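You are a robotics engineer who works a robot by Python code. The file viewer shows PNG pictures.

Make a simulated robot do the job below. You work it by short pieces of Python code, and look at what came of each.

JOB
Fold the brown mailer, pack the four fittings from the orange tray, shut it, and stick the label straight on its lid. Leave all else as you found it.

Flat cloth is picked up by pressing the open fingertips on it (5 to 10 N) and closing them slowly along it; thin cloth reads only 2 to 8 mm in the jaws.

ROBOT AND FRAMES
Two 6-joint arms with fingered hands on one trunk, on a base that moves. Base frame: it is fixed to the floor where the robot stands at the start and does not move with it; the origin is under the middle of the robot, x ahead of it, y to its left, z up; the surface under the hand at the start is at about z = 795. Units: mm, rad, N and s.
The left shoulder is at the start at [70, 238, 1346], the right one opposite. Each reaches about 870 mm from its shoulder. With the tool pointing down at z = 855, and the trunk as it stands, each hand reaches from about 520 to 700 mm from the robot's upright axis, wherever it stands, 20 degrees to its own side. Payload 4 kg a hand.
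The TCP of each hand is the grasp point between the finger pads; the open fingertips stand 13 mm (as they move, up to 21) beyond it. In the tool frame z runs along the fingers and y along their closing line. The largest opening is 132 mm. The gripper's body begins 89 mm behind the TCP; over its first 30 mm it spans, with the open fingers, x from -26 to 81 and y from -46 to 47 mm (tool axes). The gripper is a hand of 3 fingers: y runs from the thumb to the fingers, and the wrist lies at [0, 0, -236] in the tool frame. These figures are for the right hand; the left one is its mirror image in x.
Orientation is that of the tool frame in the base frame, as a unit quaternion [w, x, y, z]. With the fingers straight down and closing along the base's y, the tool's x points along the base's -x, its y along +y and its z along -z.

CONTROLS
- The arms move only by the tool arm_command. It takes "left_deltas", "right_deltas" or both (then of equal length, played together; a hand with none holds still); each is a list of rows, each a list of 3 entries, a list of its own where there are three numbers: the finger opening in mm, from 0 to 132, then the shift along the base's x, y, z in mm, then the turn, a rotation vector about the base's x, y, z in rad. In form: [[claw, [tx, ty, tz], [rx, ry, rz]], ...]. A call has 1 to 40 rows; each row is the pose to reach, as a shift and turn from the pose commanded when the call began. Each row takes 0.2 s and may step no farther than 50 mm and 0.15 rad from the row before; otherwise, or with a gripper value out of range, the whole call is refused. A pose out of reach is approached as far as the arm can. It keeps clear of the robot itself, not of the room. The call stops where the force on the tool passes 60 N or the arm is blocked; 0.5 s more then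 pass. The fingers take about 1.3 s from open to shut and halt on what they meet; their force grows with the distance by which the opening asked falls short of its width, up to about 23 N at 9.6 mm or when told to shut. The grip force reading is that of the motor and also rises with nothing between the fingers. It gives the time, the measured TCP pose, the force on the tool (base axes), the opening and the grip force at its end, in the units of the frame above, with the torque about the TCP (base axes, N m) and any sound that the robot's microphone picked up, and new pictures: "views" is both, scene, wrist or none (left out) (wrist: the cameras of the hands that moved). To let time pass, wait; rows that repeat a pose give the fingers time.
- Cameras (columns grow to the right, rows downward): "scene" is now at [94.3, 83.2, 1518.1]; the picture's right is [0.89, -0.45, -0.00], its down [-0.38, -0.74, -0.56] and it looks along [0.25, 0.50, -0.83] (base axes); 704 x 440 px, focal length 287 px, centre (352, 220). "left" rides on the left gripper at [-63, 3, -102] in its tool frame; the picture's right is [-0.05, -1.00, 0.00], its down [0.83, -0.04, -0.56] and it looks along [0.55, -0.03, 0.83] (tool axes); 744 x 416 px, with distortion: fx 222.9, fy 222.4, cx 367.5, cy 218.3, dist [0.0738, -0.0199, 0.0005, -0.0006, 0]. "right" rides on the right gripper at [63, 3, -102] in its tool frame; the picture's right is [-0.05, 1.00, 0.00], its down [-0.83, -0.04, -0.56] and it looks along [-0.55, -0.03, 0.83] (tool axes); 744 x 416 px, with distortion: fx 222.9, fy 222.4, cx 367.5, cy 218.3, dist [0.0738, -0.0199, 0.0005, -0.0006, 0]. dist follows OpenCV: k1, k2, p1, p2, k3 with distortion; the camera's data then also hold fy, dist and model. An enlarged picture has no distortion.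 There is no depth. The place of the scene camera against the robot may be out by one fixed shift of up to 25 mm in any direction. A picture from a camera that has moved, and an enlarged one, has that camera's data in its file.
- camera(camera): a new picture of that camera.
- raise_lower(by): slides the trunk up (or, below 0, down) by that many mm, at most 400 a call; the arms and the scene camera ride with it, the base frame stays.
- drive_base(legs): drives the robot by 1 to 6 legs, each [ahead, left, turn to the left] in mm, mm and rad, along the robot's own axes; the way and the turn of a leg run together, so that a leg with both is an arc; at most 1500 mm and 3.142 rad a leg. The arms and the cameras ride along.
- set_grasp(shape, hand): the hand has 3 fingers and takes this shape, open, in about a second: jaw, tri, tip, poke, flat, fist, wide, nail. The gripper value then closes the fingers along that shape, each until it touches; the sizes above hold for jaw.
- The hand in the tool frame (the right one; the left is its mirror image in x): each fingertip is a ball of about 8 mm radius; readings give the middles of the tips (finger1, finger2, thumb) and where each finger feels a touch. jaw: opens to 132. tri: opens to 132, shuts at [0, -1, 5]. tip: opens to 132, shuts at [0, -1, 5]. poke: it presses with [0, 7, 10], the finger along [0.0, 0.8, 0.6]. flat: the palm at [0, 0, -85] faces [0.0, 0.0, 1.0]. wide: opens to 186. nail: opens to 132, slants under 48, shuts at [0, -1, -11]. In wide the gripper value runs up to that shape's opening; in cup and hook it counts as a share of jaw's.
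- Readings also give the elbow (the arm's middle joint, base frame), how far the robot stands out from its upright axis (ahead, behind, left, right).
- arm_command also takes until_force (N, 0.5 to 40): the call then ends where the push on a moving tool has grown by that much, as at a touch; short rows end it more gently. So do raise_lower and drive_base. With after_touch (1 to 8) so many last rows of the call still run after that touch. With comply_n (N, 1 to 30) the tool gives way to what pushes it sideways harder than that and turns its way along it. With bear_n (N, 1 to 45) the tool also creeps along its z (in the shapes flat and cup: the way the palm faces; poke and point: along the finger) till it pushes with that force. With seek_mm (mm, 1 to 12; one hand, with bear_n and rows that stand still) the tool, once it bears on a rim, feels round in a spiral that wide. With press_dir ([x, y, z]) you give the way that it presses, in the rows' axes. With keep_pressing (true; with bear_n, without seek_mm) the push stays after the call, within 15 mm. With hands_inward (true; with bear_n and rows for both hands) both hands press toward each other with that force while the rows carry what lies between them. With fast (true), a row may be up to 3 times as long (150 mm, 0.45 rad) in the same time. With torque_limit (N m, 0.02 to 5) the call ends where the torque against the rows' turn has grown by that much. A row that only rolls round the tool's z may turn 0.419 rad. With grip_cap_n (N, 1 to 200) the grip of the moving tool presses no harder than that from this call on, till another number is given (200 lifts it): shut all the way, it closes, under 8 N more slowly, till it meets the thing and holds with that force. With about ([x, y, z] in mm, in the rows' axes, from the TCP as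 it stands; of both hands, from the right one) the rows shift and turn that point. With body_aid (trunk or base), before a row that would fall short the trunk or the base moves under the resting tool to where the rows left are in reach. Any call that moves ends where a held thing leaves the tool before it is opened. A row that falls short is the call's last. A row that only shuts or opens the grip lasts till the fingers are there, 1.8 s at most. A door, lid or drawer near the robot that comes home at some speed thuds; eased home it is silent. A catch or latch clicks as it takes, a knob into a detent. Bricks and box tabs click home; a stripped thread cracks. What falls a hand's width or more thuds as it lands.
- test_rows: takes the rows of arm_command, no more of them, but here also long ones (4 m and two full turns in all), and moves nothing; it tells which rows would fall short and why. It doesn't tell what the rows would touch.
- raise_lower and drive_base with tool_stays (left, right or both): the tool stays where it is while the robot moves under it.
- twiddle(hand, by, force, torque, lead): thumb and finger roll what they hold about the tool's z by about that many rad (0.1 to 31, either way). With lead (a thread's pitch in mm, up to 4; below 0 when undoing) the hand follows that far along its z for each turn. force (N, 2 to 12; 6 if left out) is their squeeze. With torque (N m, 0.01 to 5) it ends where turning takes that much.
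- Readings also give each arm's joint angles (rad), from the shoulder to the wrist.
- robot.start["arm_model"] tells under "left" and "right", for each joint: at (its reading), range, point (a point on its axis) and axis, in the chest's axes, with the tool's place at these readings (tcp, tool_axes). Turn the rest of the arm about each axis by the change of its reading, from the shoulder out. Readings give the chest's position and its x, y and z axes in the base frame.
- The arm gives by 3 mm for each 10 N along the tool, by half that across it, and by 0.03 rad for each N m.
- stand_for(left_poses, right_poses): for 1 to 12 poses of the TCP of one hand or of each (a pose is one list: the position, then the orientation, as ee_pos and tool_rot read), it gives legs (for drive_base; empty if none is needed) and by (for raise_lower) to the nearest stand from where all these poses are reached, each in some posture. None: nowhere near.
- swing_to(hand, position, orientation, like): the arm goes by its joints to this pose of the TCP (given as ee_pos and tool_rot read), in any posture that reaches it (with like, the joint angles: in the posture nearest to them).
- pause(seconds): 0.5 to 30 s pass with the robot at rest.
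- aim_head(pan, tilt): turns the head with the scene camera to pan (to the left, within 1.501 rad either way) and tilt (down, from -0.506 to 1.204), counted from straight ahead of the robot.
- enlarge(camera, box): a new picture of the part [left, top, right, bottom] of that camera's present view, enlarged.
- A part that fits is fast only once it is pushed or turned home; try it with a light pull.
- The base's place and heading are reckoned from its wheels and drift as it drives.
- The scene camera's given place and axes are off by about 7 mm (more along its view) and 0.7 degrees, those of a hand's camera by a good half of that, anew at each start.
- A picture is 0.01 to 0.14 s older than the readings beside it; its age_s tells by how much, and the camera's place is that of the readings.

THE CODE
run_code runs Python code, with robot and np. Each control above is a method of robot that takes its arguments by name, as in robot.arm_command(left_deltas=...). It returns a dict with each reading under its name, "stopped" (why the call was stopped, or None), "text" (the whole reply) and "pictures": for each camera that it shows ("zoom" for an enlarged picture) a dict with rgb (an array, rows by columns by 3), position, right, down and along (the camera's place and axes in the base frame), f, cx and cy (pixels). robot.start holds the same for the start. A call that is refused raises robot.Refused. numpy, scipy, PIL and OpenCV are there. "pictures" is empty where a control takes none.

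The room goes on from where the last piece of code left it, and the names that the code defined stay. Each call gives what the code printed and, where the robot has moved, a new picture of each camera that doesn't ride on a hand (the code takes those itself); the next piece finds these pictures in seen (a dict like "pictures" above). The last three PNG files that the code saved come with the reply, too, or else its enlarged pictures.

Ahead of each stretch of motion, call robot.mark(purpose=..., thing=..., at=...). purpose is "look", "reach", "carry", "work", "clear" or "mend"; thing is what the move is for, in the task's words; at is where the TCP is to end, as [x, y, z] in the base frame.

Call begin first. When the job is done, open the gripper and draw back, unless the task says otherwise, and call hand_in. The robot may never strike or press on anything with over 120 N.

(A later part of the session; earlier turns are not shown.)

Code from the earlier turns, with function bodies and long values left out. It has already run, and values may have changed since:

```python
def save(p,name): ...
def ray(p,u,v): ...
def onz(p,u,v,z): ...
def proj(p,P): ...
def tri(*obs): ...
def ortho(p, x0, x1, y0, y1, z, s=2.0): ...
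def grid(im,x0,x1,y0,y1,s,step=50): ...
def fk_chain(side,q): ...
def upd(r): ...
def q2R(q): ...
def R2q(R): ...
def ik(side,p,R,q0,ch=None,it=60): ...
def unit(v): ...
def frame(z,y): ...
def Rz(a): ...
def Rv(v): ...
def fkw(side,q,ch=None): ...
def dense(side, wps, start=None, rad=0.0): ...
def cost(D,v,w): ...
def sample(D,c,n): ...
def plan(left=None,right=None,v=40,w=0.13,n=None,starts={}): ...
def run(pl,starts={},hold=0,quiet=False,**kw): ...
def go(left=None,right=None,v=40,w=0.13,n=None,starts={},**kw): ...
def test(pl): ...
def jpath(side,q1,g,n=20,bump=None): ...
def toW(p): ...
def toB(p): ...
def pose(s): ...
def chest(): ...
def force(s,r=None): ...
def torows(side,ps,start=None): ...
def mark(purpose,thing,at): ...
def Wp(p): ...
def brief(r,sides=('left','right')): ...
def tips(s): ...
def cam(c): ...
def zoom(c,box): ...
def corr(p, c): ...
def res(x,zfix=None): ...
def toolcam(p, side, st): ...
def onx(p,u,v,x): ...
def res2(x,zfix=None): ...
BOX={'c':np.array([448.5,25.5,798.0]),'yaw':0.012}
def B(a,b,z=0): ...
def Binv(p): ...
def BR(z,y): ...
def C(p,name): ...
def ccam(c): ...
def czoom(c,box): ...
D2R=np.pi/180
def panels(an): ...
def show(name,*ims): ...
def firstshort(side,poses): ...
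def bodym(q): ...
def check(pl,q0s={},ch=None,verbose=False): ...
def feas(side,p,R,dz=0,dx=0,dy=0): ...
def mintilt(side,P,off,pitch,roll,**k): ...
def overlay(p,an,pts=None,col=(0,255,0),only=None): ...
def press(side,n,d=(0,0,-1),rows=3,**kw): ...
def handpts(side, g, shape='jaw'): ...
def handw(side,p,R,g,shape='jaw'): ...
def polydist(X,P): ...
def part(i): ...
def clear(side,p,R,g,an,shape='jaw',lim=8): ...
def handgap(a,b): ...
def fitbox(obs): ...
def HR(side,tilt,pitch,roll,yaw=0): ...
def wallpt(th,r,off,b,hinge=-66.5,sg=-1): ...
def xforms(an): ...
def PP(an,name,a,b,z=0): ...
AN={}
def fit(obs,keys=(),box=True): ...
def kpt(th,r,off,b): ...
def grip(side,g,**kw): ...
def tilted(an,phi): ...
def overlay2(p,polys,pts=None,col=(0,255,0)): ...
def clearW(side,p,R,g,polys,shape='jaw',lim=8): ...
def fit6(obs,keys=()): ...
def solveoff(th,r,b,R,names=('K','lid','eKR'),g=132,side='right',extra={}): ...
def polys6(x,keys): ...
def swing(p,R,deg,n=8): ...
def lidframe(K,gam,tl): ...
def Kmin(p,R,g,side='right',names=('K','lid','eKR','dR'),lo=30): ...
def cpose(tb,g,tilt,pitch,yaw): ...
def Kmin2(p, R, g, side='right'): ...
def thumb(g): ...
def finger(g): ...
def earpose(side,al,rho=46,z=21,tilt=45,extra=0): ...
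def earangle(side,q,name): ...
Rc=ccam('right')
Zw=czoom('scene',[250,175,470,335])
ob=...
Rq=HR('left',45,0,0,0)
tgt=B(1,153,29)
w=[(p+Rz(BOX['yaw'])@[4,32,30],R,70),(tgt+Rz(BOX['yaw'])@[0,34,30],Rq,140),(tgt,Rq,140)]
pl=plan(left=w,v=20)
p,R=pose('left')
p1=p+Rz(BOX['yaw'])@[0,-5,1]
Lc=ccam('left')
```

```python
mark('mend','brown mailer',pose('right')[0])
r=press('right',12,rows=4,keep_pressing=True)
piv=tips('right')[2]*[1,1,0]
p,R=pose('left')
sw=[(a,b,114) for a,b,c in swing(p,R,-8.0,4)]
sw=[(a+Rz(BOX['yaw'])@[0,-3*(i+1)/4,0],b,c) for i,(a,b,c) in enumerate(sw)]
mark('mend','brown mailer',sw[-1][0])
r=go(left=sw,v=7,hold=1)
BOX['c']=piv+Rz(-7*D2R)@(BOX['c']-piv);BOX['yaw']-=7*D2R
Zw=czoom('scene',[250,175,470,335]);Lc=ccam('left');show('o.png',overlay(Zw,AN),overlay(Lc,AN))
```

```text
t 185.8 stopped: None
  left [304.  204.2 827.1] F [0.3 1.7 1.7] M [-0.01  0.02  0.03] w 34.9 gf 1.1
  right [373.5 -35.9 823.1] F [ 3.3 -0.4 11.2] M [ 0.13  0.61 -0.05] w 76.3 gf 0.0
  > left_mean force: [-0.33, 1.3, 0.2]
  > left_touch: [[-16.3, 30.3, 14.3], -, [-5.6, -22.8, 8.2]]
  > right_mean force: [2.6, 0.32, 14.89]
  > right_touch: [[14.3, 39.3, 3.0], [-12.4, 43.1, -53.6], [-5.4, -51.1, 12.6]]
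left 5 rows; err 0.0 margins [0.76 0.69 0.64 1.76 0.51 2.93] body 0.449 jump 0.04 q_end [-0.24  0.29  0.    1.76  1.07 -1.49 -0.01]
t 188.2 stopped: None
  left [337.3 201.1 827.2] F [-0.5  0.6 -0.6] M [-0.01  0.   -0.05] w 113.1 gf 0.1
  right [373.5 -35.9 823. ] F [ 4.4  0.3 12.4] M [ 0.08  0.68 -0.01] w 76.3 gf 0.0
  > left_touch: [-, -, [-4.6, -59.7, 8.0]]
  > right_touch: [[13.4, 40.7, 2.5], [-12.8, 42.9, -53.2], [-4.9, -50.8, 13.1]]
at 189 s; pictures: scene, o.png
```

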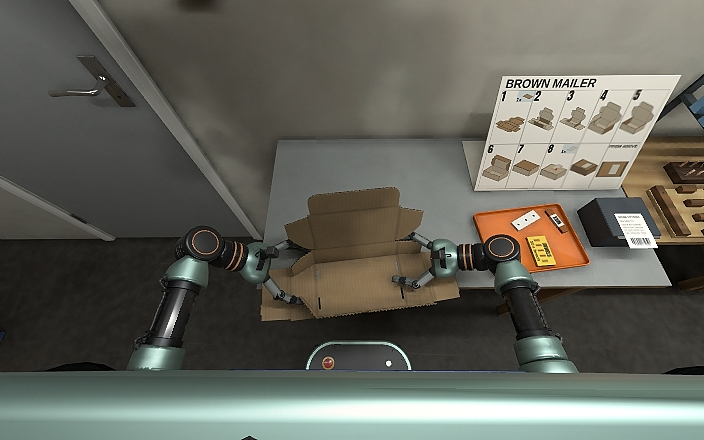

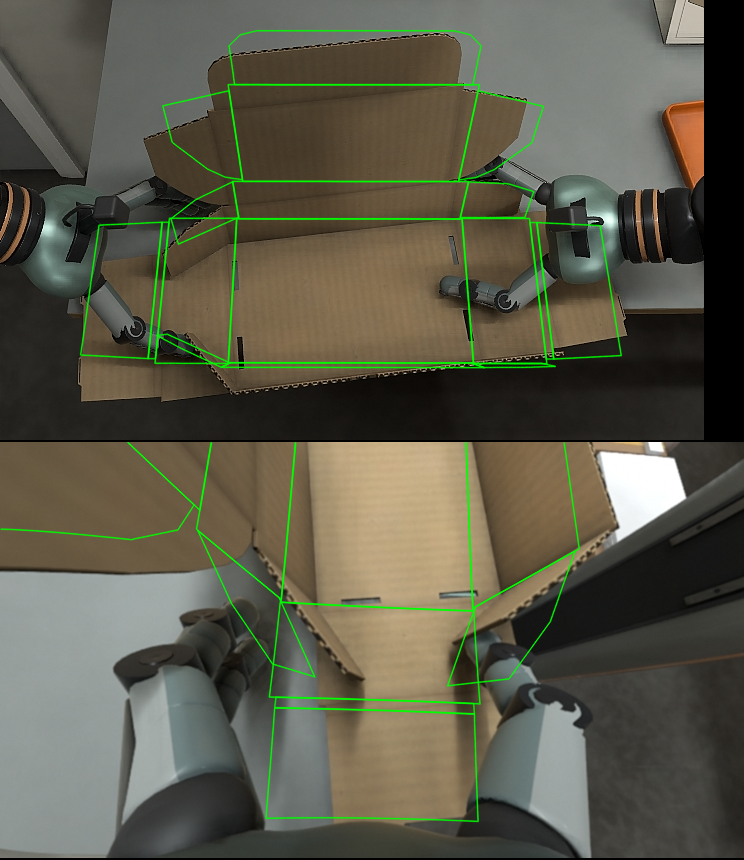

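```python
BOX['c']=np.array([319.0,56.4,798]);BOX['yaw']=0.127
mark('work','brown mailer base',pose('right')[0])
r=press('right',28,rows=4,keep_pressing=True)
Rq=HR('left',45,0,0,0);GE=68
def ep(b,g=GE,z=28,a=0): return (B(a,b,z)-Rq@[0,0,4.6],Rq,g)
mark('reach','brown mailer left ears',ep(184)[0])
r=go(left=[ep(184,104,30,8),ep(184)],v=15)
AN.update(eFL=33,eKL=35)
Lc=ccam('left');show('o.png',overlay(Lc,AN));print(Binv(tips('left')))
for b in(110,100,92,86):
    q_al=80;print(b,earangle('left',ep(b),'eFL'),earangle('left',ep(b),'eKL'),{k:v for k,v in clear('left',*ep(b),AN,lim=6).items() if k[0]!='e'})
```

```text
t 189.5 stopped: None
  left [335.7 201.  827.2] F [-0.8  0.4  1.3] M [ 0.03  0.03 -0.08] w 114.4 gf 0.2
  right [373.3 -37.2 822.2] F [ 0.6  0.6 29.3] M [ 0.13  1.22 -0.01] w 73.3 gf 0.0
  > left_mean force: [-0.82, 0.19, -0.31]
  > left_touch: [-, -, [-4.8, -60.4, 7.1]]
  > right_mean force: [1.54, -0.46, 24.14]
  > right_touch: [[13.2, 39.8, 3.5], [-12.8, 43.0, -55.5], [-5.0, -50.1, 13.4]]
left 6 rows; err 0.0 margins [0.69 0.73 0.64 1.61 0.56 2.94] body 0.492 jump 0.07 q_end [-0.46  0.5   0.    1.87  1.25 -1.24  0.06]
t 192.1 stopped: None
  left [295.9 242.1 829. ] F [ 1.4  0.7 -0.2] M [0.02 0.03 0.02] w 67.5 gf 0.0
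  right [373.3 -37.3 822.2] F [ 2.1  0.6 28.4] M [ 0.13  1.15 -0.01] w 73.6 gf 0.1
  > right_touch: [[13.7, 38.7, 2.7], [-13.7, 42.3, -55.5], [-4.7, -50.6, 13.4]]
[[ 43.05 174.79  35.59]
 [ 43.11 192.23  18.95]
 [-41.92 184.49  28.71]]
110 98 112 {}
100 116 128 {}
92 128 138 {}
86 136 144 {}
at 192 s; pictures: scene, o.png
```

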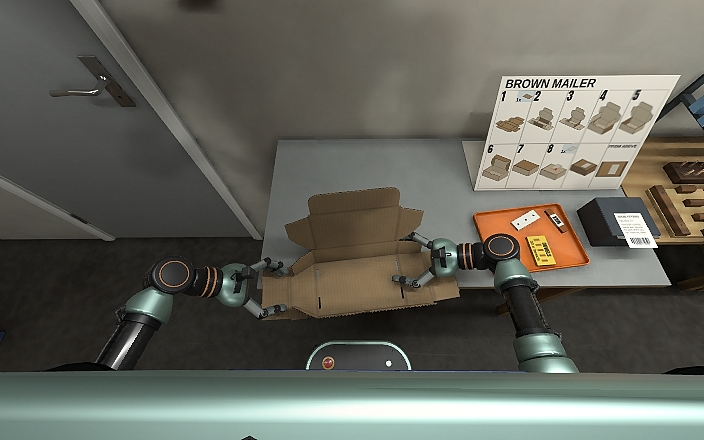

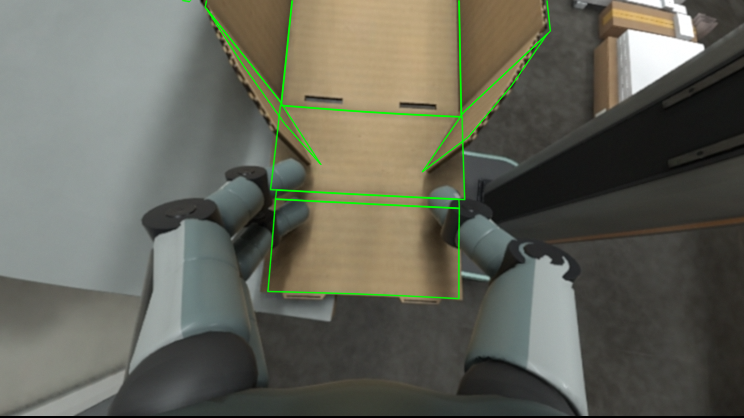

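```python
GE=76
mark('work','brown mailer left ears',ep(97,GE,28,1)[0])
r=go(left=[ep(176,GE,28,1),ep(97,GE,28,1)],v=5,until_force=10,hold=2)
print(Binv(tips('left')))
AN.update(eFL=122,eKL=132)
Zw=czoom('scene',[250,175,470,335]);Lc=ccam('left');show('o.png',overlay(Zw,AN),overlay(Lc,AN),overlay(ccam('right'),AN))
```

```text
left 18 rows; err 0.0 margins [0.7  0.55 0.6  1.63 0.6  2.91] body 0.305 jump 0.02 q_end [-0.4   0.14  0.    1.92  0.92 -1.41  0.09]
t 196.6 stopped: None
  left [308.2 156.7 829.9] F [-0.1  1.6  1.4] M [-0.02  0.   -0.04] w 76.5 gf 0.0
  right [373.4 -37.5 822. ] F [ 0.5  0.1 28.5] M [0.14 1.24 0.03] w 73.3 gf 0.1
  > left_mean force: [-0.52, 2.01, 0.63]
  > left_touch: [[-15.1, 52.5, 7.9], -, [-4.7, -53.5, 12.3]]
  > right_mean force: [1.31, 1.3, 27.76]
  > right_touch: [[14.1, 39.9, 3.5], [-13.0, 43.1, -56.1], [-5.2, -50.6, 13.0]]
[[ 48.18  88.72  37.18]
 [ 48.63 106.14  19.25]
 [-45.65  98.04  29.07]]
at 197 s; pictures: scene, o.png
```

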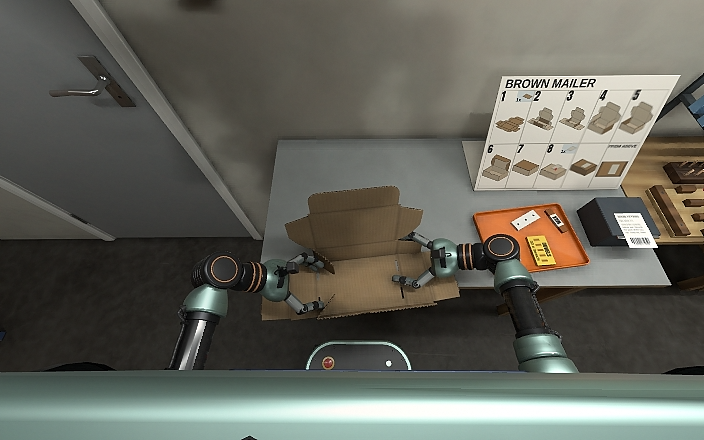

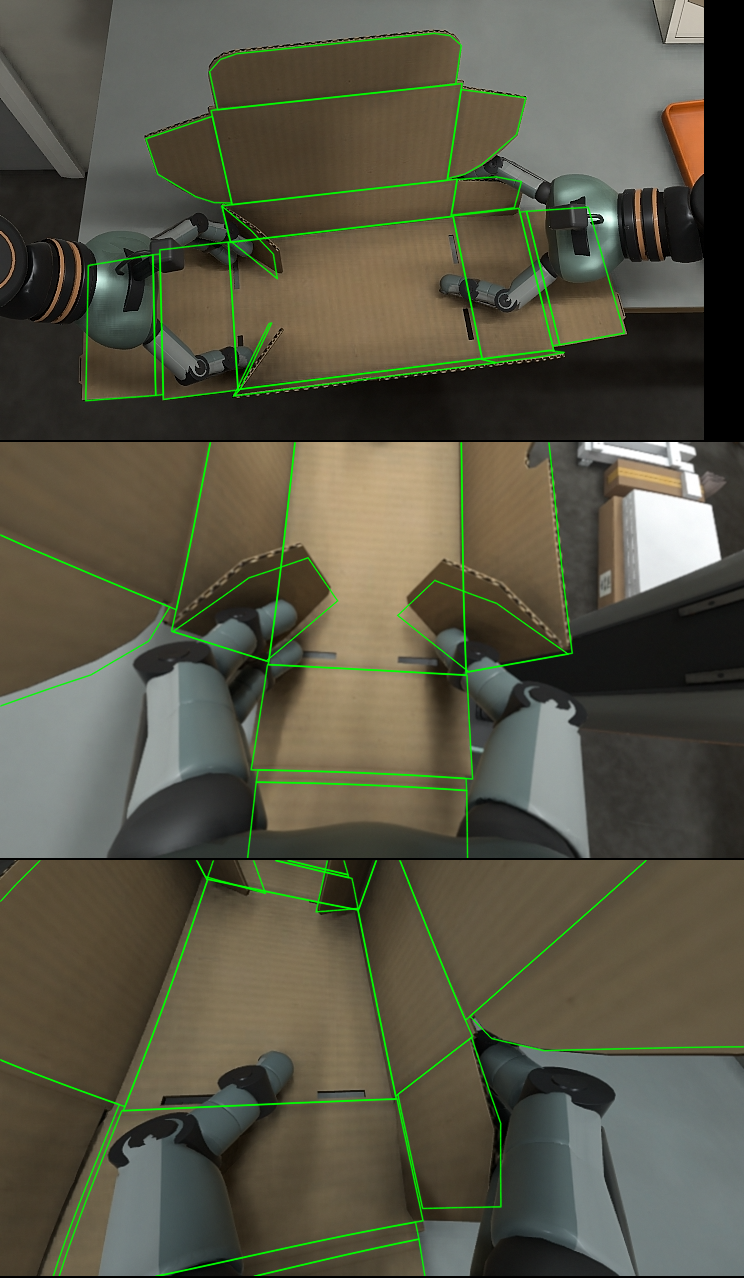

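```python
r=upd(robot.pause(seconds=10));brief(r)
GS=51
def sidepose(side,th,phi,l,off,tilt,a,g=GS):
    s=1 if side=='left' else -1
    t=th*D2R;f=phi*D2R
    top=np.array([107+64*np.cos(t),64*np.sin(t)]);cr=top+6.5*np.array([np.cos(t+f/2),np.sin(t+f/2)])
    d=np.array([np.cos(t+f),np.sin(t+f)]);m=np.array([d[1],-d[0]]);c=cr+l*d+off*m
    R=HR(side,tilt,0,90);return (B(a,s*c[0],c[1])-R@finger(g),R,g)
def sideang(side,th,phi):
    n='L' if side=='left' else 'R';return dict(AN,**{'o'+n:th,'s'+n:phi/2,'i'+n:phi/2})
def sidesolve(side,th,phi,l,tilt,a):
    n='L' if side=='left' else 'R'
    for off in np.arange(9.5,40,.5):
        q=sidepose(side,th,phi,l,off,tilt,a);X,r_=handw(side,*q);P=panels(sideang(side,th,phi))['i'+n]
        if (polydist(Binv(X)[:36],P)-r_[:36]-1.2).min()>=0: return q,off
sched=[(0,0,50,70,-15),(15,0,49,66,-15),(30,0,48,62,-14),(45,0,47,57,-12),(60,0,46,52,-8),(75,0,46,47,-4),(90,0,46,42,0),(91,22,46,37,0),(92,45,46,33,0),(92,68,46,30,0),(91,90,46,28,0),(90,105,46,26,0),(90,120,46,27,0)]
AN.update(eFL=90,eKL=90);SP=[]
for th,phi,l,tilt,a in sched:
    q,off=sidesolve('left',th,phi,l,tilt,a);SP.append(q)
    print(th,phi,off,'thumb',Binv(q[0]+q[1]@thumb(GS)).round(),feas('left',*q[:2])[0],clear('left',*q,sideang('left',th,phi),lim=4))
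st=(SP[0][0]+Rz(BOX['yaw'])@[0,32,-4],SP[0][1],GS);print(st[0],feas('left',*st[:2]))
```

```text
t 206.6 stopped: None
  left [308.5 156.4 829.8] F [-0.4  0.4 -0.4] M [-0.04 -0.01  0.04] w 75.8 gf 0.1
  right [373.4 -37.4 821.9] F [ 0.7 -0.1 28.2] M [0.15 1.3  0.04] w 73.3 gf 0.1
  > left_mean force: [-0.77, 1.27, 0.48]
  > left_touch: [[-16.2, 53.2, 7.7], -, [-4.9, -51.9, 12.7]]
  > right_mean force: [1.33, 0.43, 28.0]
  > right_touch: [[14.5, 38.7, 3.2], [-13.9, 42.0, -57.3], [-4.8, -50.2, 13.1]]
0 0 25.0 thumb [-15. 251. -89.] True {'iL': (0.2, 'f1mid')}
15 0 21.5 thumb [-15. 256. -52.] True {'iL': (0.0, 'f1mid')}
30 0 18.0 thumb [-14. 251. -16.] True {'iL': (0.2, 'f1mid')}
45 0 15.0 thumb [-12. 238.  16.] True {'iL': (0.4, 'f1tip')}
60 0 12.5 thumb [ -8. 218.  41.] True {'iL': (0.4, 'f2tip')}
75 0 9.5 thumb [ -4. 193.  61.] True {'iL': (0.1, 'f2tip')}
90 0 9.5 thumb [  0. 168.  72.] True {'iL': (0.6, 'f2tip')}
91 22 9.5 thumb [ -0. 150.  76.] True {'iL': (0.7, 'f1tip')}
92 45 9.5 thumb [ -0. 132.  72.] True {'iL': (0.8, 'f1tip')}
92 68 9.5 thumb [  0. 120.  60.] True {'iL': (0.8, 'f1tip')}
91 90 9.5 thumb [ -0. 115.  46.] False {'oL': (-1.0, 'thtip'), 'iL': (0.7, 'f1tip')}
90 105 9.5 thumb [ -0. 116.  36.] False {'oL': (-0.8, 'thtip'), 'iL': (0.7, 'f1tip')}
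90 120 9.5 thumb [ -0. 118.  22.] False {'oL': (0.5, 'thtip'), 'iL': (0.6, 'f1tip')}
[269.21 327.94 739.23] (np.True_, array([-0.1 ,  0.47,  0.  ,  0.75,  1.78, -1.57, -2.43]))
at 207 s; pictures: scene
```

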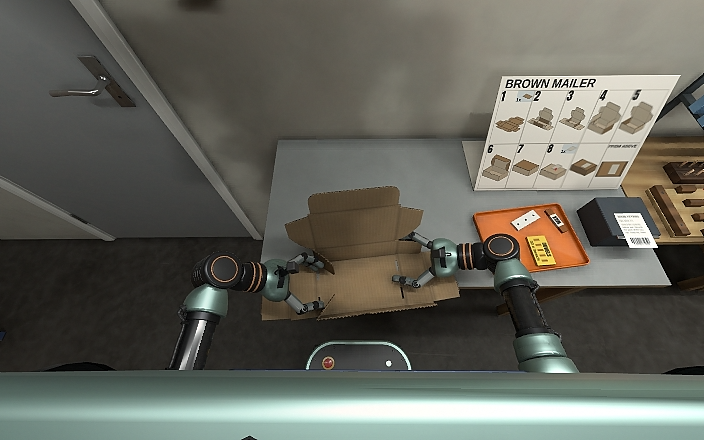

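```python
p,R=pose('left');dY=np.array([0,50.,0])
w=[ep(175,GE,36,0),(B(-8,235,62),HR('left',55,0,45),60),(st[0]+dY+[0,0,75],st[1],GS)]
pl=plan(left=w,v=35);check(pl)
AN.update(eFL=70,eKL=72)
print([clear('left',*q,dict(AN,eFL=130,eKL=135),lim=5) for q in pl['left']])
mark('reach','brown mailer left side wall',st[0])
r=run(pl)
r=upd(robot.drive_base(legs=[[0,-50,0]],tool_stays='right'));brief(r);print(chest()[0])
r=press('right',29,rows=3,keep_pressing=True)
print(Binv(tips('right')))
Zw=czoom('scene',[235,175,455,335]);Lc=ccam('left');Rc=ccam('right');show('o.png',overlay(Zw,AN),overlay(Lc,AN),overlay(Rc,AN))
```

```text
left 15 rows; err 0.0 margins [0.6  0.69 0.59 0.85 0.46 0.74] body 0.453 jump 0.22 q_end [-0.29  0.68  0.    1.08  2.   -1.55 -2.26]
[{}, {}, {}, {}, {}, {}, {}, {}, {}, {}, {}, {}, {}, {}, {}]
t 210.5 stopped: None
  left [269.2 378.3 814.4] F [-0.7 -0.7 -0.1] M [-0.01  0.01  0.  ] w 51.0 gf 0.0
  right [373.4 -37.5 822. ] F [ 1.2 -0.3 29.1] M [0.15 1.3  0.03] w 75.6 gf 0.2
  > right_touch: [[14.0, 38.5, 3.1], [-13.2, 41.8, -57.5], [-5.2, -50.0, 12.7]]
t 212.3 stopped: None
  left [269.1 328.8 815. ] F [ 0.9  0.8 -0.2] M [ 0.01 -0.   -0.04] w 51.0 gf 0.0
  right [373.5 -37.2 822. ] F [ 0.2 -0.8 28.9] M [0.18 1.38 0.12] w 75.9 gf 0.1
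  > right_touch: [[13.9, 38.9, 2.7], [-12.4, 41.8, -57.1], [-4.8, -49.9, 13.1]]
[  -0.05    2.16 1346.6 ]
t 213.2 stopped: None
  left [269.  328.9 815. ] F [0.1 0.4 0.4] M [-0.02  0.    0.  ] w 51.0 gf 0.0
  right [373.6 -37.6 822.2] F [-0.2 -0.9 29. ] M [0.19 1.37 0.08] w 77.0 gf 0.0
  > left_mean force: [0.13, 0.31, 0.17]
  > right_mean force: [0.98, -1.03, 28.63]
  > right_touch: [[14.0, 39.3, 4.2], [-13.2, 41.5, -56.6], [-5.1, -50.2, 13.8]]
[[  84.83  -93.59   43.6 ]
 [  87.68 -106.18   23.63]
 [  -0.39  -92.49   10.74]]
at 213 s; pictures: scene, o.png
```

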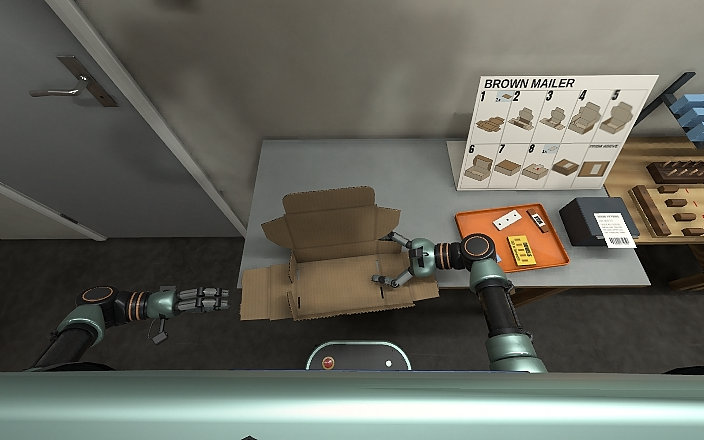

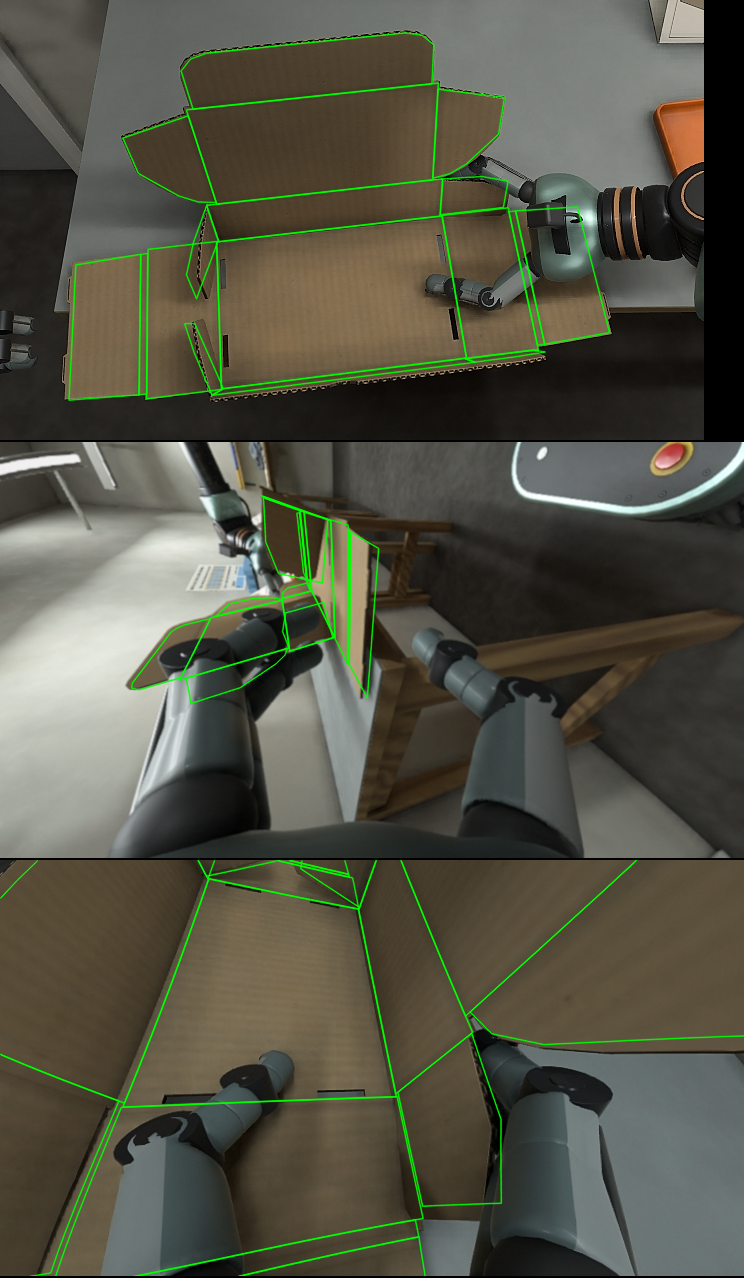

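```python
import inspect
print(BOX,AN)
print(sched)
print(st)
for s in SP: print(np.round(s[0],1), s[2] if len(s)>2 else None)
z=czoom('scene',[235,175,455,335]); l=ccam('left'); r=ccam('right')
show('o.png',overlay(z,AN))
```

```text
{'c': array([319. ,  56.4, 798. ]), 'yaw': 0.127} {'F': 76.62896810518323, 'K': 77.29238272642007, 'lid': 0.5592755241054723, 'dR': 0.28176220098706994, 'oL': 0, 'eFL': 70, 'eKL': 72}
[(0, 0, 50, 70, -15), (15, 0, 49, 66, -15), (30, 0, 48, 62, -14), (45, 0, 47, 57, -12), (60, 0, 46, 52, -8), (75, 0, 46, 47, -4), (90, 0, 46, 42, 0), (91, 22, 46, 37, 0), (92, 45, 46, 33, 0), (92, 68, 46, 30, 0), (91, 90, 46, 28, 0), (90, 105, 46, 26, 0), (90, 120, 46, 27, 0)]
(array([269.21, 327.94, 739.23]), array([[ 0.99,  0.04,  0.12],
       [ 0.13, -0.34, -0.93],
       [-0.  ,  0.94, -0.34]]), 51)
[273.3 296.2 743.2] 51
[272.9 298.7 779.6] 51
[274.9 291.5 814.4] 51
[278.8 276.2 845.1] 51
[285.7 254.4 869.3] 51
[293.1 227.3 887. ] 51
[300.7 200.  895.8] 51
[303.2 180.5 898.2] 51
[305.6 161.3 892.1] 51
[307.3 148.1 879.5] 51
[308.  142.7 863.9] 51
[307.9 143.  853. ] 51
[307.7 144.6 839.7] 51
at 213 s; pictures: o.png
```

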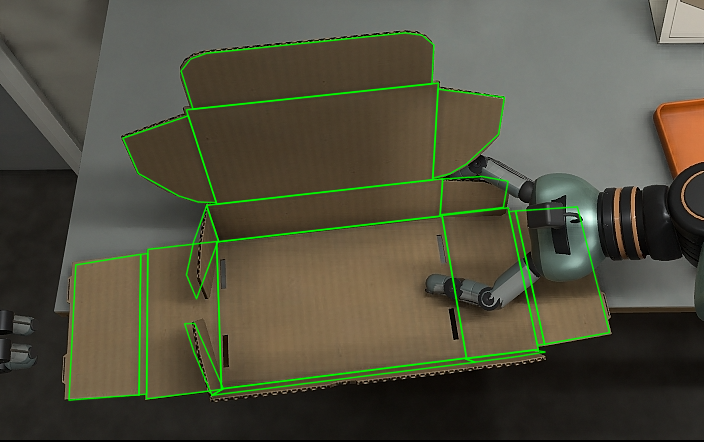

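```python
s=ccam('scene')
show('o.png',s['rgb'],l['rgb'],r['rgb'])
print(pose('left'),pose('right'),chest())
pl=plan(left=[st]+SP,v=25)
check(pl);test(pl)
print(len(pl['left']))
for (th,phi,l_,tilt,a),q in zip(sched,SP):
    print(th,phi,clear('left',*q,sideang('left',th,phi),shape='wide'))
print(clear('left',*st,AN,shape='wide'))
```

```text
(array([268.96, 328.86, 815.  ]), array([[ 0.99,  0.04,  0.12],
       [ 0.13, -0.34, -0.93],
       [ 0.  ,  0.94, -0.34]])) (array([373.57, -37.6 , 822.2 ]), array([[-0.24,  0.97,  0.1 ],
       [ 0.45,  0.02,  0.89],
       [ 0.86,  0.26, -0.44]])) (array([  -0.37,    2.12, 1346.6 ]), array([[ 1.,  0., -0.],
       [-0.,  1.,  0.],
       [ 0., -0.,  1.]]))
left 17 rows; err 0.0 margins [0.59 0.48 0.33 0.94 0.32 0.42] body 0.236 jump 0.31 q_end [-0.38  0.08  0.    2.08  0.54 -1.61 -1.36]
every row is in reach
left fingertips at the last pose, as now bent (base frame): [[278.0, 583.0, 850.0], [300.0, 591.0, 850.0], [269.0, 643.0, 821.0]]
17
0 0 {'iL': (0.2, 'f1mid')}
15 0 {'iL': (0.0, 'f1mid')}
30 0 {'iL': (0.2, 'f1mid')}
45 0 {'iL': (0.4, 'f1tip')}
60 0 {'iL': (0.4, 'f2tip')}
75 0 {'iL': (0.1, 'f2tip')}
90 0 {'iL': (0.6, 'f2tip')}
91 22 {'iL': (0.7, 'f1tip')}
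92 45 {'iL': (0.8, 'f1tip')}
92 68 {'oL': (5.2, 'thtip'), 'sL': (5.6, 'thtip'), 'iL': (0.8, 'f1tip')}
91 90 {'oL': (-1.0, 'thtip'), 'iL': (0.7, 'f1tip')}
90 105 {'eFL': (7.2, 'thtip'), 'eKL': (6.1, 'thtip'), 'oL': (-0.8, 'thtip'), 'iL': (0.7, 'f1tip')}
90 120 {'eFL': (3.9, 'thtip'), 'eKL': (2.9, 'thtip'), 'oL': (0.5, 'thtip'), 'iL': (0.6, 'f1tip')}
{}
at 213 s; pictures: scene, o.png
```

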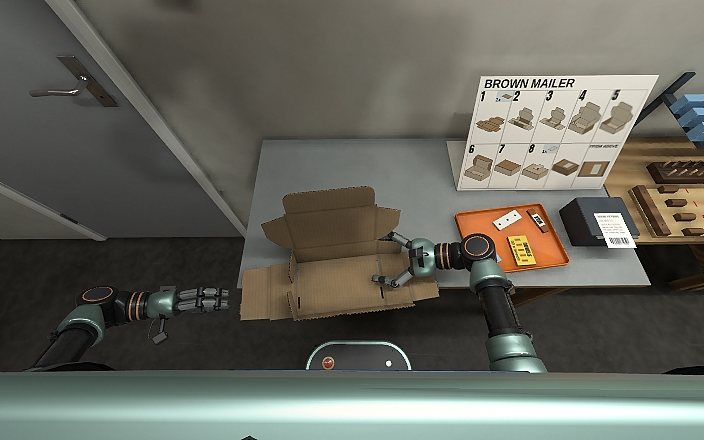

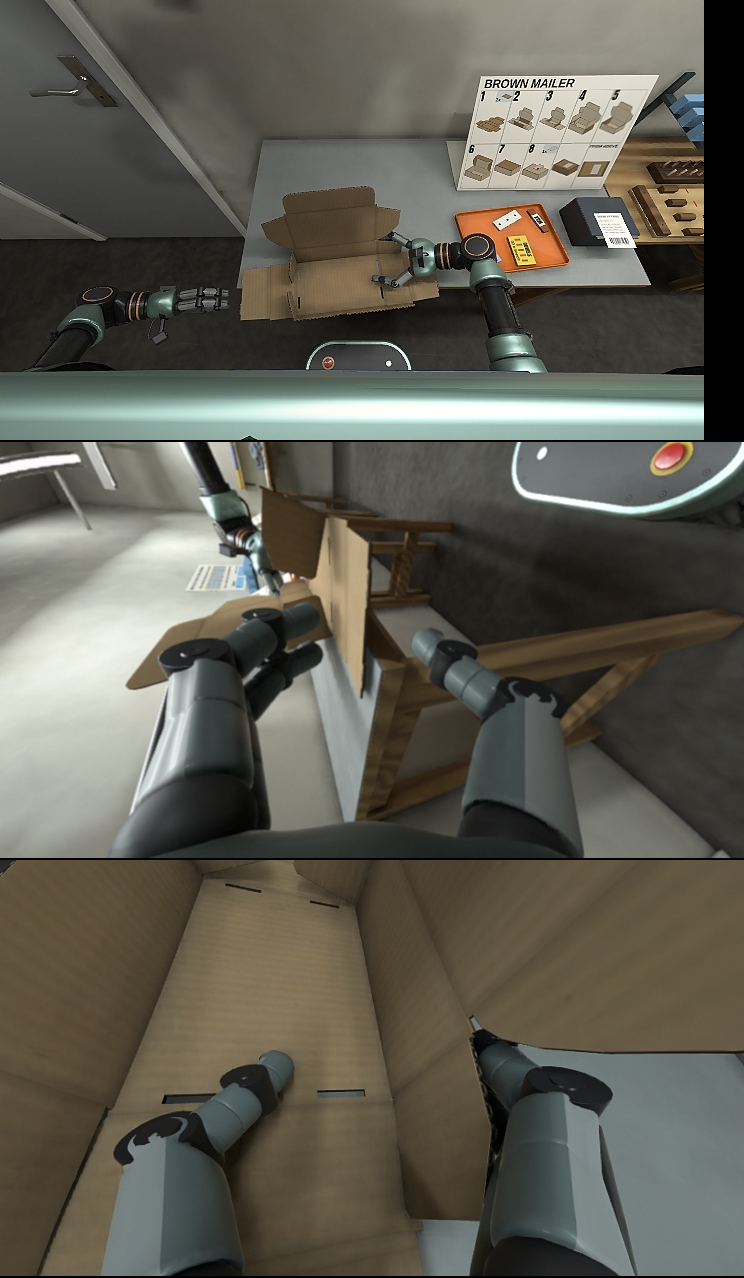

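```python
mark('reach','left side wall of the brown mailer',SP[0][0])
r=go(left=[st,SP[0]],v=30)
mark('work','left side wall of the brown mailer',SP[4][0])
r=go(left=SP[1:5],v=16)
z=czoom('scene',[235,175,455,335]); l=ccam('left')
show('o.png',overlay(z,sideang('left',60,0)),overlay(l,sideang('left',60,0)))
```

```text
left 4 rows; err 0.0 margins [0.96 0.9  0.39 0.95 0.33 0.42] body 0.658 jump 0.26 q_end [-0.05  0.5   0.    0.68  1.78 -1.6  -2.46]
t 214.5 stopped: None
  left [271.5 295.5 744. ] F [-0.1  0.7  0. ] M [0.03 0.01 0.01] w 51.2 gf 0.1
  right [373.6 -37.1 821.9] F [ 0.9  0.5 27.7] M [ 0.17  1.28 -0.04] w 73.5 gf 0.1
  > right_touch: [[13.8, 39.3, 2.8], [-12.9, 41.5, -56.9], [-4.4, -49.9, 12.9]]
left 9 rows; err 0.0 margins [0.59 0.94 0.69 0.97 0.47 0.66] body 0.699 jump 0.15 q_end [-0.57  0.85  0.    1.83  1.76 -1.08 -1.69]
t 216.8 stopped: None
  left [286.1 254.4 869.1] F [0.4 0.  0. ] M [ 0.02 -0.    0.02] w 51.3 gf 0.1
  right [373.3 -37.6 822.1] F [ 0.3 -1.5 28.2] M [0.18 1.28 0.07] w 77.2 gf 0.1
  > left_touch: [[-11.5, 49.6, -2.3], -, -]
  > right_touch: [[13.4, 39.2, 3.6], [-13.2, 40.9, -57.2], [-5.5, -49.9, 13.4]]
at 217 s; pictures: scene, o.png
```

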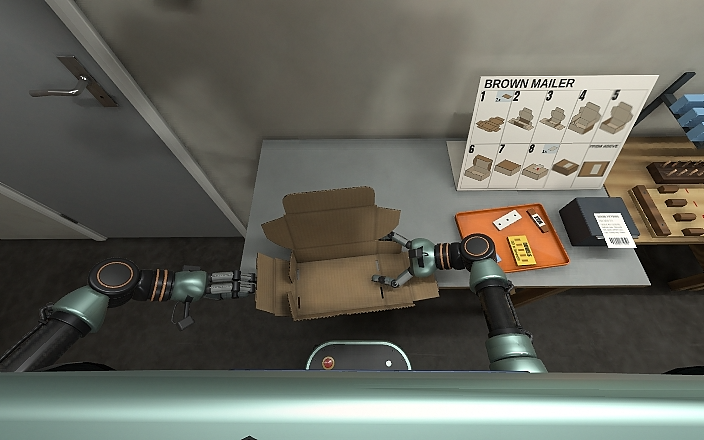

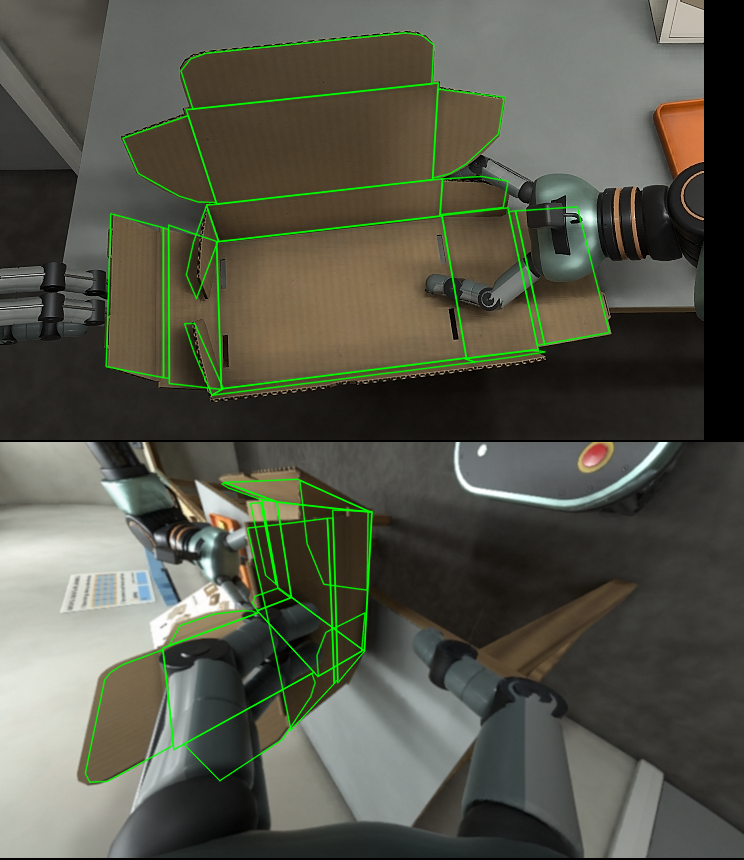

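```python
z=czoom('scene',[245,235,335,330]); lz=czoom('left',[200,20,450,290])
show('o.png',z['rgb'],lz['rgb'])
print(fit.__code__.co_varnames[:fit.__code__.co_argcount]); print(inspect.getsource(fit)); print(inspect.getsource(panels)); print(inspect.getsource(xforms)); print(PP)
```

```text
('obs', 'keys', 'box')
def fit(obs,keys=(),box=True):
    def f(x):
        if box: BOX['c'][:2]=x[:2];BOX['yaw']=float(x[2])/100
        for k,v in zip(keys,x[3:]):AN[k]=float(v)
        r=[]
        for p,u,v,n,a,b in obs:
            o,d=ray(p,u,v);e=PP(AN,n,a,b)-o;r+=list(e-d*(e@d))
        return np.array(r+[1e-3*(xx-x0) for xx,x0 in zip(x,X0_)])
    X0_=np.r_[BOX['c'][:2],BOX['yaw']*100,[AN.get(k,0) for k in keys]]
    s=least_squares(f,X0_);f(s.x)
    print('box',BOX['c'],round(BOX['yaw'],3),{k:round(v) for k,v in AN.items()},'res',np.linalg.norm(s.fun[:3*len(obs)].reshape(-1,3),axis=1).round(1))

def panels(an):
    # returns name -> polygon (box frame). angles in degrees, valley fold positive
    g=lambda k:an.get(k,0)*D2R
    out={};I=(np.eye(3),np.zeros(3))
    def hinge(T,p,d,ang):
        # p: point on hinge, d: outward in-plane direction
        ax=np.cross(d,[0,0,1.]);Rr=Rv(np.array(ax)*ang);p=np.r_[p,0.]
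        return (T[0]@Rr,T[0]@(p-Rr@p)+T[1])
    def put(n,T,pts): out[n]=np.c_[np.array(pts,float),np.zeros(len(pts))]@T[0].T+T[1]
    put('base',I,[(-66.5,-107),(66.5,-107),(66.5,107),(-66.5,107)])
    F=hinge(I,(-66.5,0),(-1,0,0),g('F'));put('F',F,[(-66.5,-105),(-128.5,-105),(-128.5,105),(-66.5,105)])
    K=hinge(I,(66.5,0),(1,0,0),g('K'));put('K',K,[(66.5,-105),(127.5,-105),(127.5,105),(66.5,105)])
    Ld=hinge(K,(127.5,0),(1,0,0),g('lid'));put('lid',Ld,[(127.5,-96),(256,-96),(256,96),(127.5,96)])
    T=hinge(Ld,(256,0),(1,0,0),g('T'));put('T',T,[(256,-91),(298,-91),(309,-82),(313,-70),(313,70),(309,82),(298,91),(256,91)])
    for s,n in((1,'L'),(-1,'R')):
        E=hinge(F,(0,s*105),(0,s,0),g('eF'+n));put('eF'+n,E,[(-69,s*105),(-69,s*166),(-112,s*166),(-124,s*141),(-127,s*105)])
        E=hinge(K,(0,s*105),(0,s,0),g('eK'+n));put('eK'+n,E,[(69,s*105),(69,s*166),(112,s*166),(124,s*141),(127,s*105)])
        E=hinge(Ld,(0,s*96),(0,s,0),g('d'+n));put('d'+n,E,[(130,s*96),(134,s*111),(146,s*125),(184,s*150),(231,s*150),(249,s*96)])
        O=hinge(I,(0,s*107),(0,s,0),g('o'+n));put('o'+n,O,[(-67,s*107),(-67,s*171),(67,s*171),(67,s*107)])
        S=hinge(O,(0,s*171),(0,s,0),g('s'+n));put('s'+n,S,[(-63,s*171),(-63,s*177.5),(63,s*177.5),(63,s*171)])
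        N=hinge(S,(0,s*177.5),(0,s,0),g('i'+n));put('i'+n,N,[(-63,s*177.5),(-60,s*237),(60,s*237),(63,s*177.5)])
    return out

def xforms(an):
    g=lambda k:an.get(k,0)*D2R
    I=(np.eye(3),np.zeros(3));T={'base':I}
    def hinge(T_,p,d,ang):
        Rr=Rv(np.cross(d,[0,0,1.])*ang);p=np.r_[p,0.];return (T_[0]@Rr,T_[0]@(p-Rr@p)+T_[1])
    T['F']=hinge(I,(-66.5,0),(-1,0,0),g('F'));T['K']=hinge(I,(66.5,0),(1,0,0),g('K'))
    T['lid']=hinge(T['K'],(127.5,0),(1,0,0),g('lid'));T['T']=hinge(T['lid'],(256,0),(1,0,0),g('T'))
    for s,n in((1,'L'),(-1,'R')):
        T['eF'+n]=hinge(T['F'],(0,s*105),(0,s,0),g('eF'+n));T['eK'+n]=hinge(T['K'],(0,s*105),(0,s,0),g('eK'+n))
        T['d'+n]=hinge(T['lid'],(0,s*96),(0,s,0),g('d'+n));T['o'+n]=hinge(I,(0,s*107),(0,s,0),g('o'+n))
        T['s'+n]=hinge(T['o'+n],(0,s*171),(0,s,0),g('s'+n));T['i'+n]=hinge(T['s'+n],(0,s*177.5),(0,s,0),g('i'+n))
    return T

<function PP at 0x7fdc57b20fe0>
at 217 s; pictures: o.png
```

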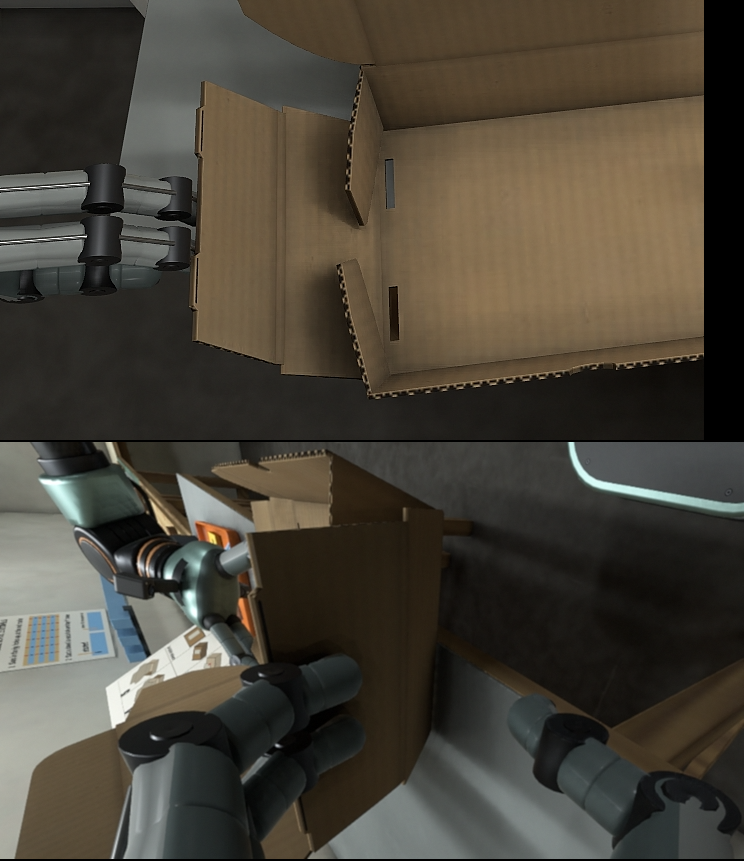

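```python
AN.update(oL=45,sL=10,iL=10)
obs=[(z,281,373,'oL',-67,171),(z,284,107,'oL',67,171),(z,193,340,'iL',-60,237),(z,205,81,'iL',60,237),(z,277,364,'iL',-63,177.5),(z,277,111,'iL',63,177.5),
(lz,250,533-442,'iL',-60,237),(lz,404,521-442,'iL',-63,177.5)]
fit(obs,['oL','sL','iL'],box=False)
show('o.png',overlay(z,AN),overlay(lz,AN))
print(tips('left'))
```

```text
box [319.   56.4 798. ] 0.127 {'F': 77, 'K': 77, 'lid': 1, 'dR': 0, 'oL': 50, 'eFL': 70, 'eKL': 72, 'sL': 24, 'iL': -3} res [0.5 1.1 1.5 0.7 1.7 0.9 2.  2.6]
[[277.45 228.67 891.95]
 [300.78 232.29 891.38]
 [283.77 270.51 839.53]]
at 217 s; pictures: o.png
```

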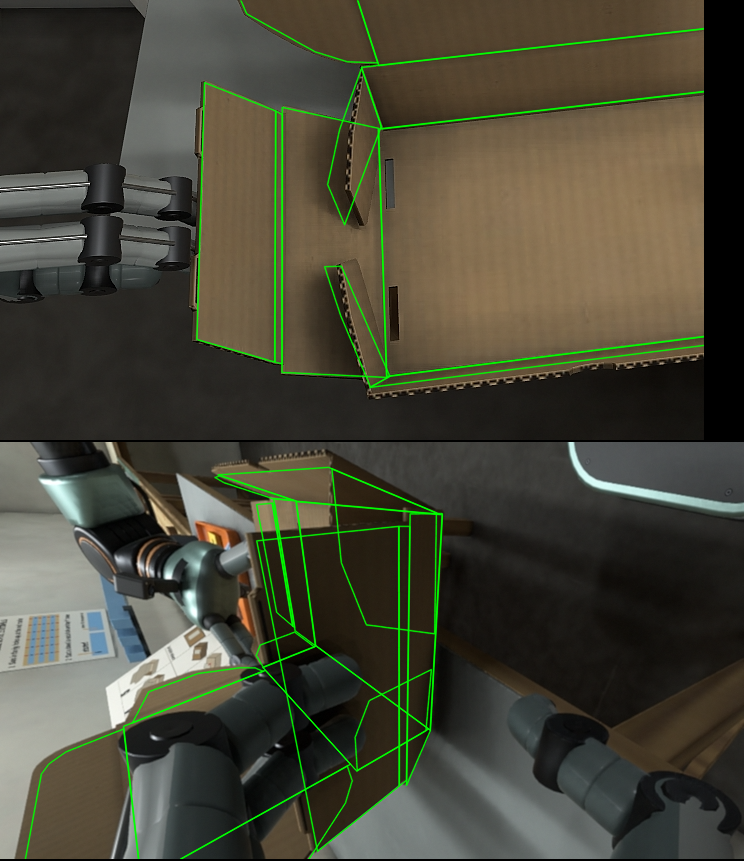

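```python
sc=[(64,27,44,47,-4),(77,35,42,41,-2),(88,45,40,35,0)]
S2=[sidesolve('left',*x)[0] for x in sc]
for x,q in zip(sc,S2): print(x,q[0],Binv(q[0]+q[1]@finger(GS)),clear('left',*q,sideang('left',x[0],x[1]),shape='wide'))
print(Binv(tips('left')))
mark('work','left side wall of the brown mailer',S2[-1][0])
r=go(left=S2,v=14)
z=czoom('scene',[245,235,335,330]); l=ccam('left')
an=sideang('left',88,45)
show('o.png',overlay(z,an),overlay(l,an))
```

```text
(64, 27, 44, 47, -4) [293.29 226.21 884.94] [ -4.   145.19 108.03] {'iL': (0.7, 'f1tip')}
(77, 35, 42, 41, -2) [298.96 197.52 891.14] [ -2.   113.96 111.34] {'iL': (0.7, 'f1tip')}
(88, 45, 40, 35, 0) [304.19 172.39 888.66] [ -0.    86.63 105.78] {'iL': (0.8, 'f1tip')}
[[-19.4  176.14  93.95]
 [  4.2  176.78  93.38]
 [ -7.83 216.85  41.53]]
left 7 rows; err 0.0 margins [0.59 0.83 0.35 1.18 0.53 1.4 ] body 0.59 jump 0.14 q_end [-0.42  0.43  0.    2.16  0.96 -1.47 -1.2 ]
t 218.7 stopped: None
  left [306.3 172.9 889.8] F [0.2 1.8 1.2] M [-0.04 -0.   -0.02] w 50.4 gf 0.0
  right [373.5 -36.9 821.8] F [ 1.6 -1.4 26.9] M [0.15 1.24 0.01] w 73.5 gf 0.0
  > left_touch: [[-14.8, 32.1, 13.7], [7.1, 33.8, 13.3], -]
  > right_touch: [[14.1, 38.6, 2.7], [-13.4, 41.2, -56.5], [-4.2, -50.2, 12.5]]
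at 219 s; pictures: scene, o.png
```

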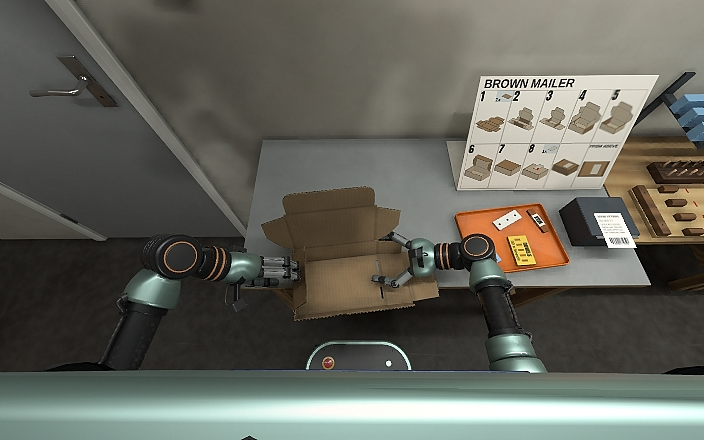

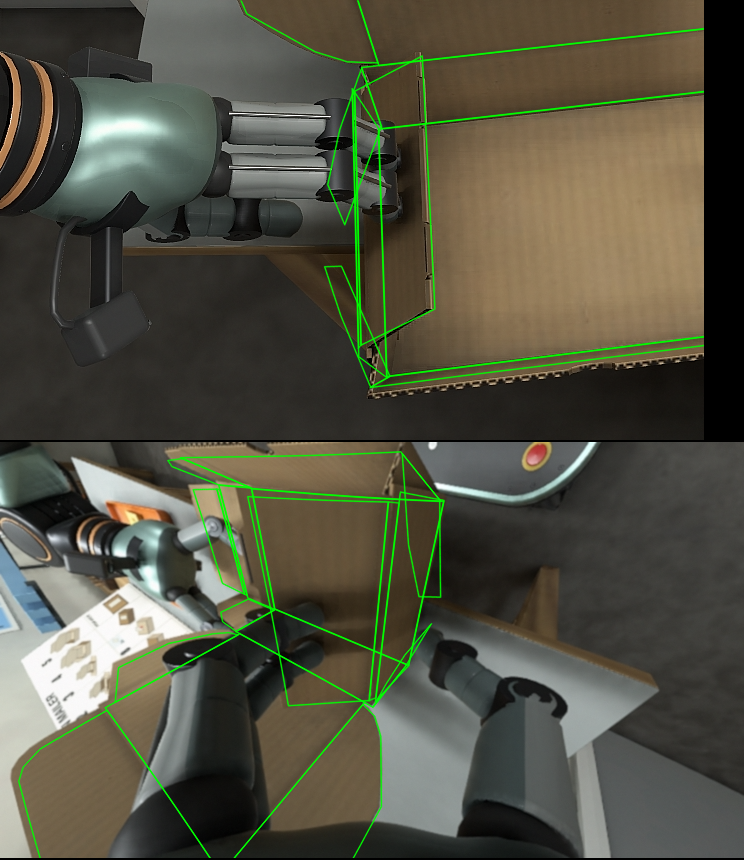

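```python
sc=[(91,68,43,31,0),(91,90,45,28,0),(90,105,46,26,0),(90,120,46,27,0)]
S2=[sidesolve('left',*x)[0] for x in sc]
for x,q in zip(sc,S2): print(x,q[0],Binv(q[0]+q[1]@finger(GS)),Binv(q[0]+q[1]@thumb(GS)))
mark('work','left side wall of the brown mailer',S2[-1][0])
r=go(left=S2,v=10)
z=czoom('scene',[245,235,335,330]); l=ccam('left'); rz=czoom('right',[150,0,400,140])
an=sideang('left',90,120)
show('o.png',z['rgb'],overlay(l,an),rz['rgb'])
print(Binv(tips('left')))
```

```text
(91, 68, 43, 31, 0) [306.75 152.33 878.63] [ 0.   65.42 93.59] [  0.   124.06  59.17]
(91, 90, 45, 28, 0) [307.86 143.67 863.91] [-0.   56.05 77.22] [ -0.   116.42  45.91]
(90, 105, 46, 26, 0) [307.95 142.95 853.04] [ 0.   54.95 65.23] [ -0.   116.38  36.05]
(90, 120, 46, 27, 0) [307.74 144.59 839.72] [-0.   56.78 52.48] [ -0.   117.69  22.23]
left 7 rows; err 0.0 margins [0.75 0.46 0.34 1.99 0.34 1.64] body 0.22 jump 0.09 q_end [-0.38  0.08  0.    2.08  0.54 -1.61 -1.36]
t 220.6 stopped: None
  left [306.2 144.3 843.7] F [ 0.1  4.1 13.7] M [-0.35  0.01  0.  ] w 53.4 gf 4.7
  right [372.9 -37.6 822. ] F [ 2.7 -1.  27.6] M [0.15 1.34 0.08] w 76.9 gf 0.0
  > left_touch: [[-12.0, 32.8, 11.0], [10.9, 33.1, 11.1], [0.1, -28.3, 8.1]]
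  > right_touch: [[14.3, 40.0, 2.8], [-12.6, 40.9, -57.1], [-4.6, -50.6, 12.8]]
[[-13.88  55.05  57.74]
 [ 10.12  55.24  57.94]
 [ -1.64 115.69  25.26]]
at 221 s; pictures: scene, o.png
```

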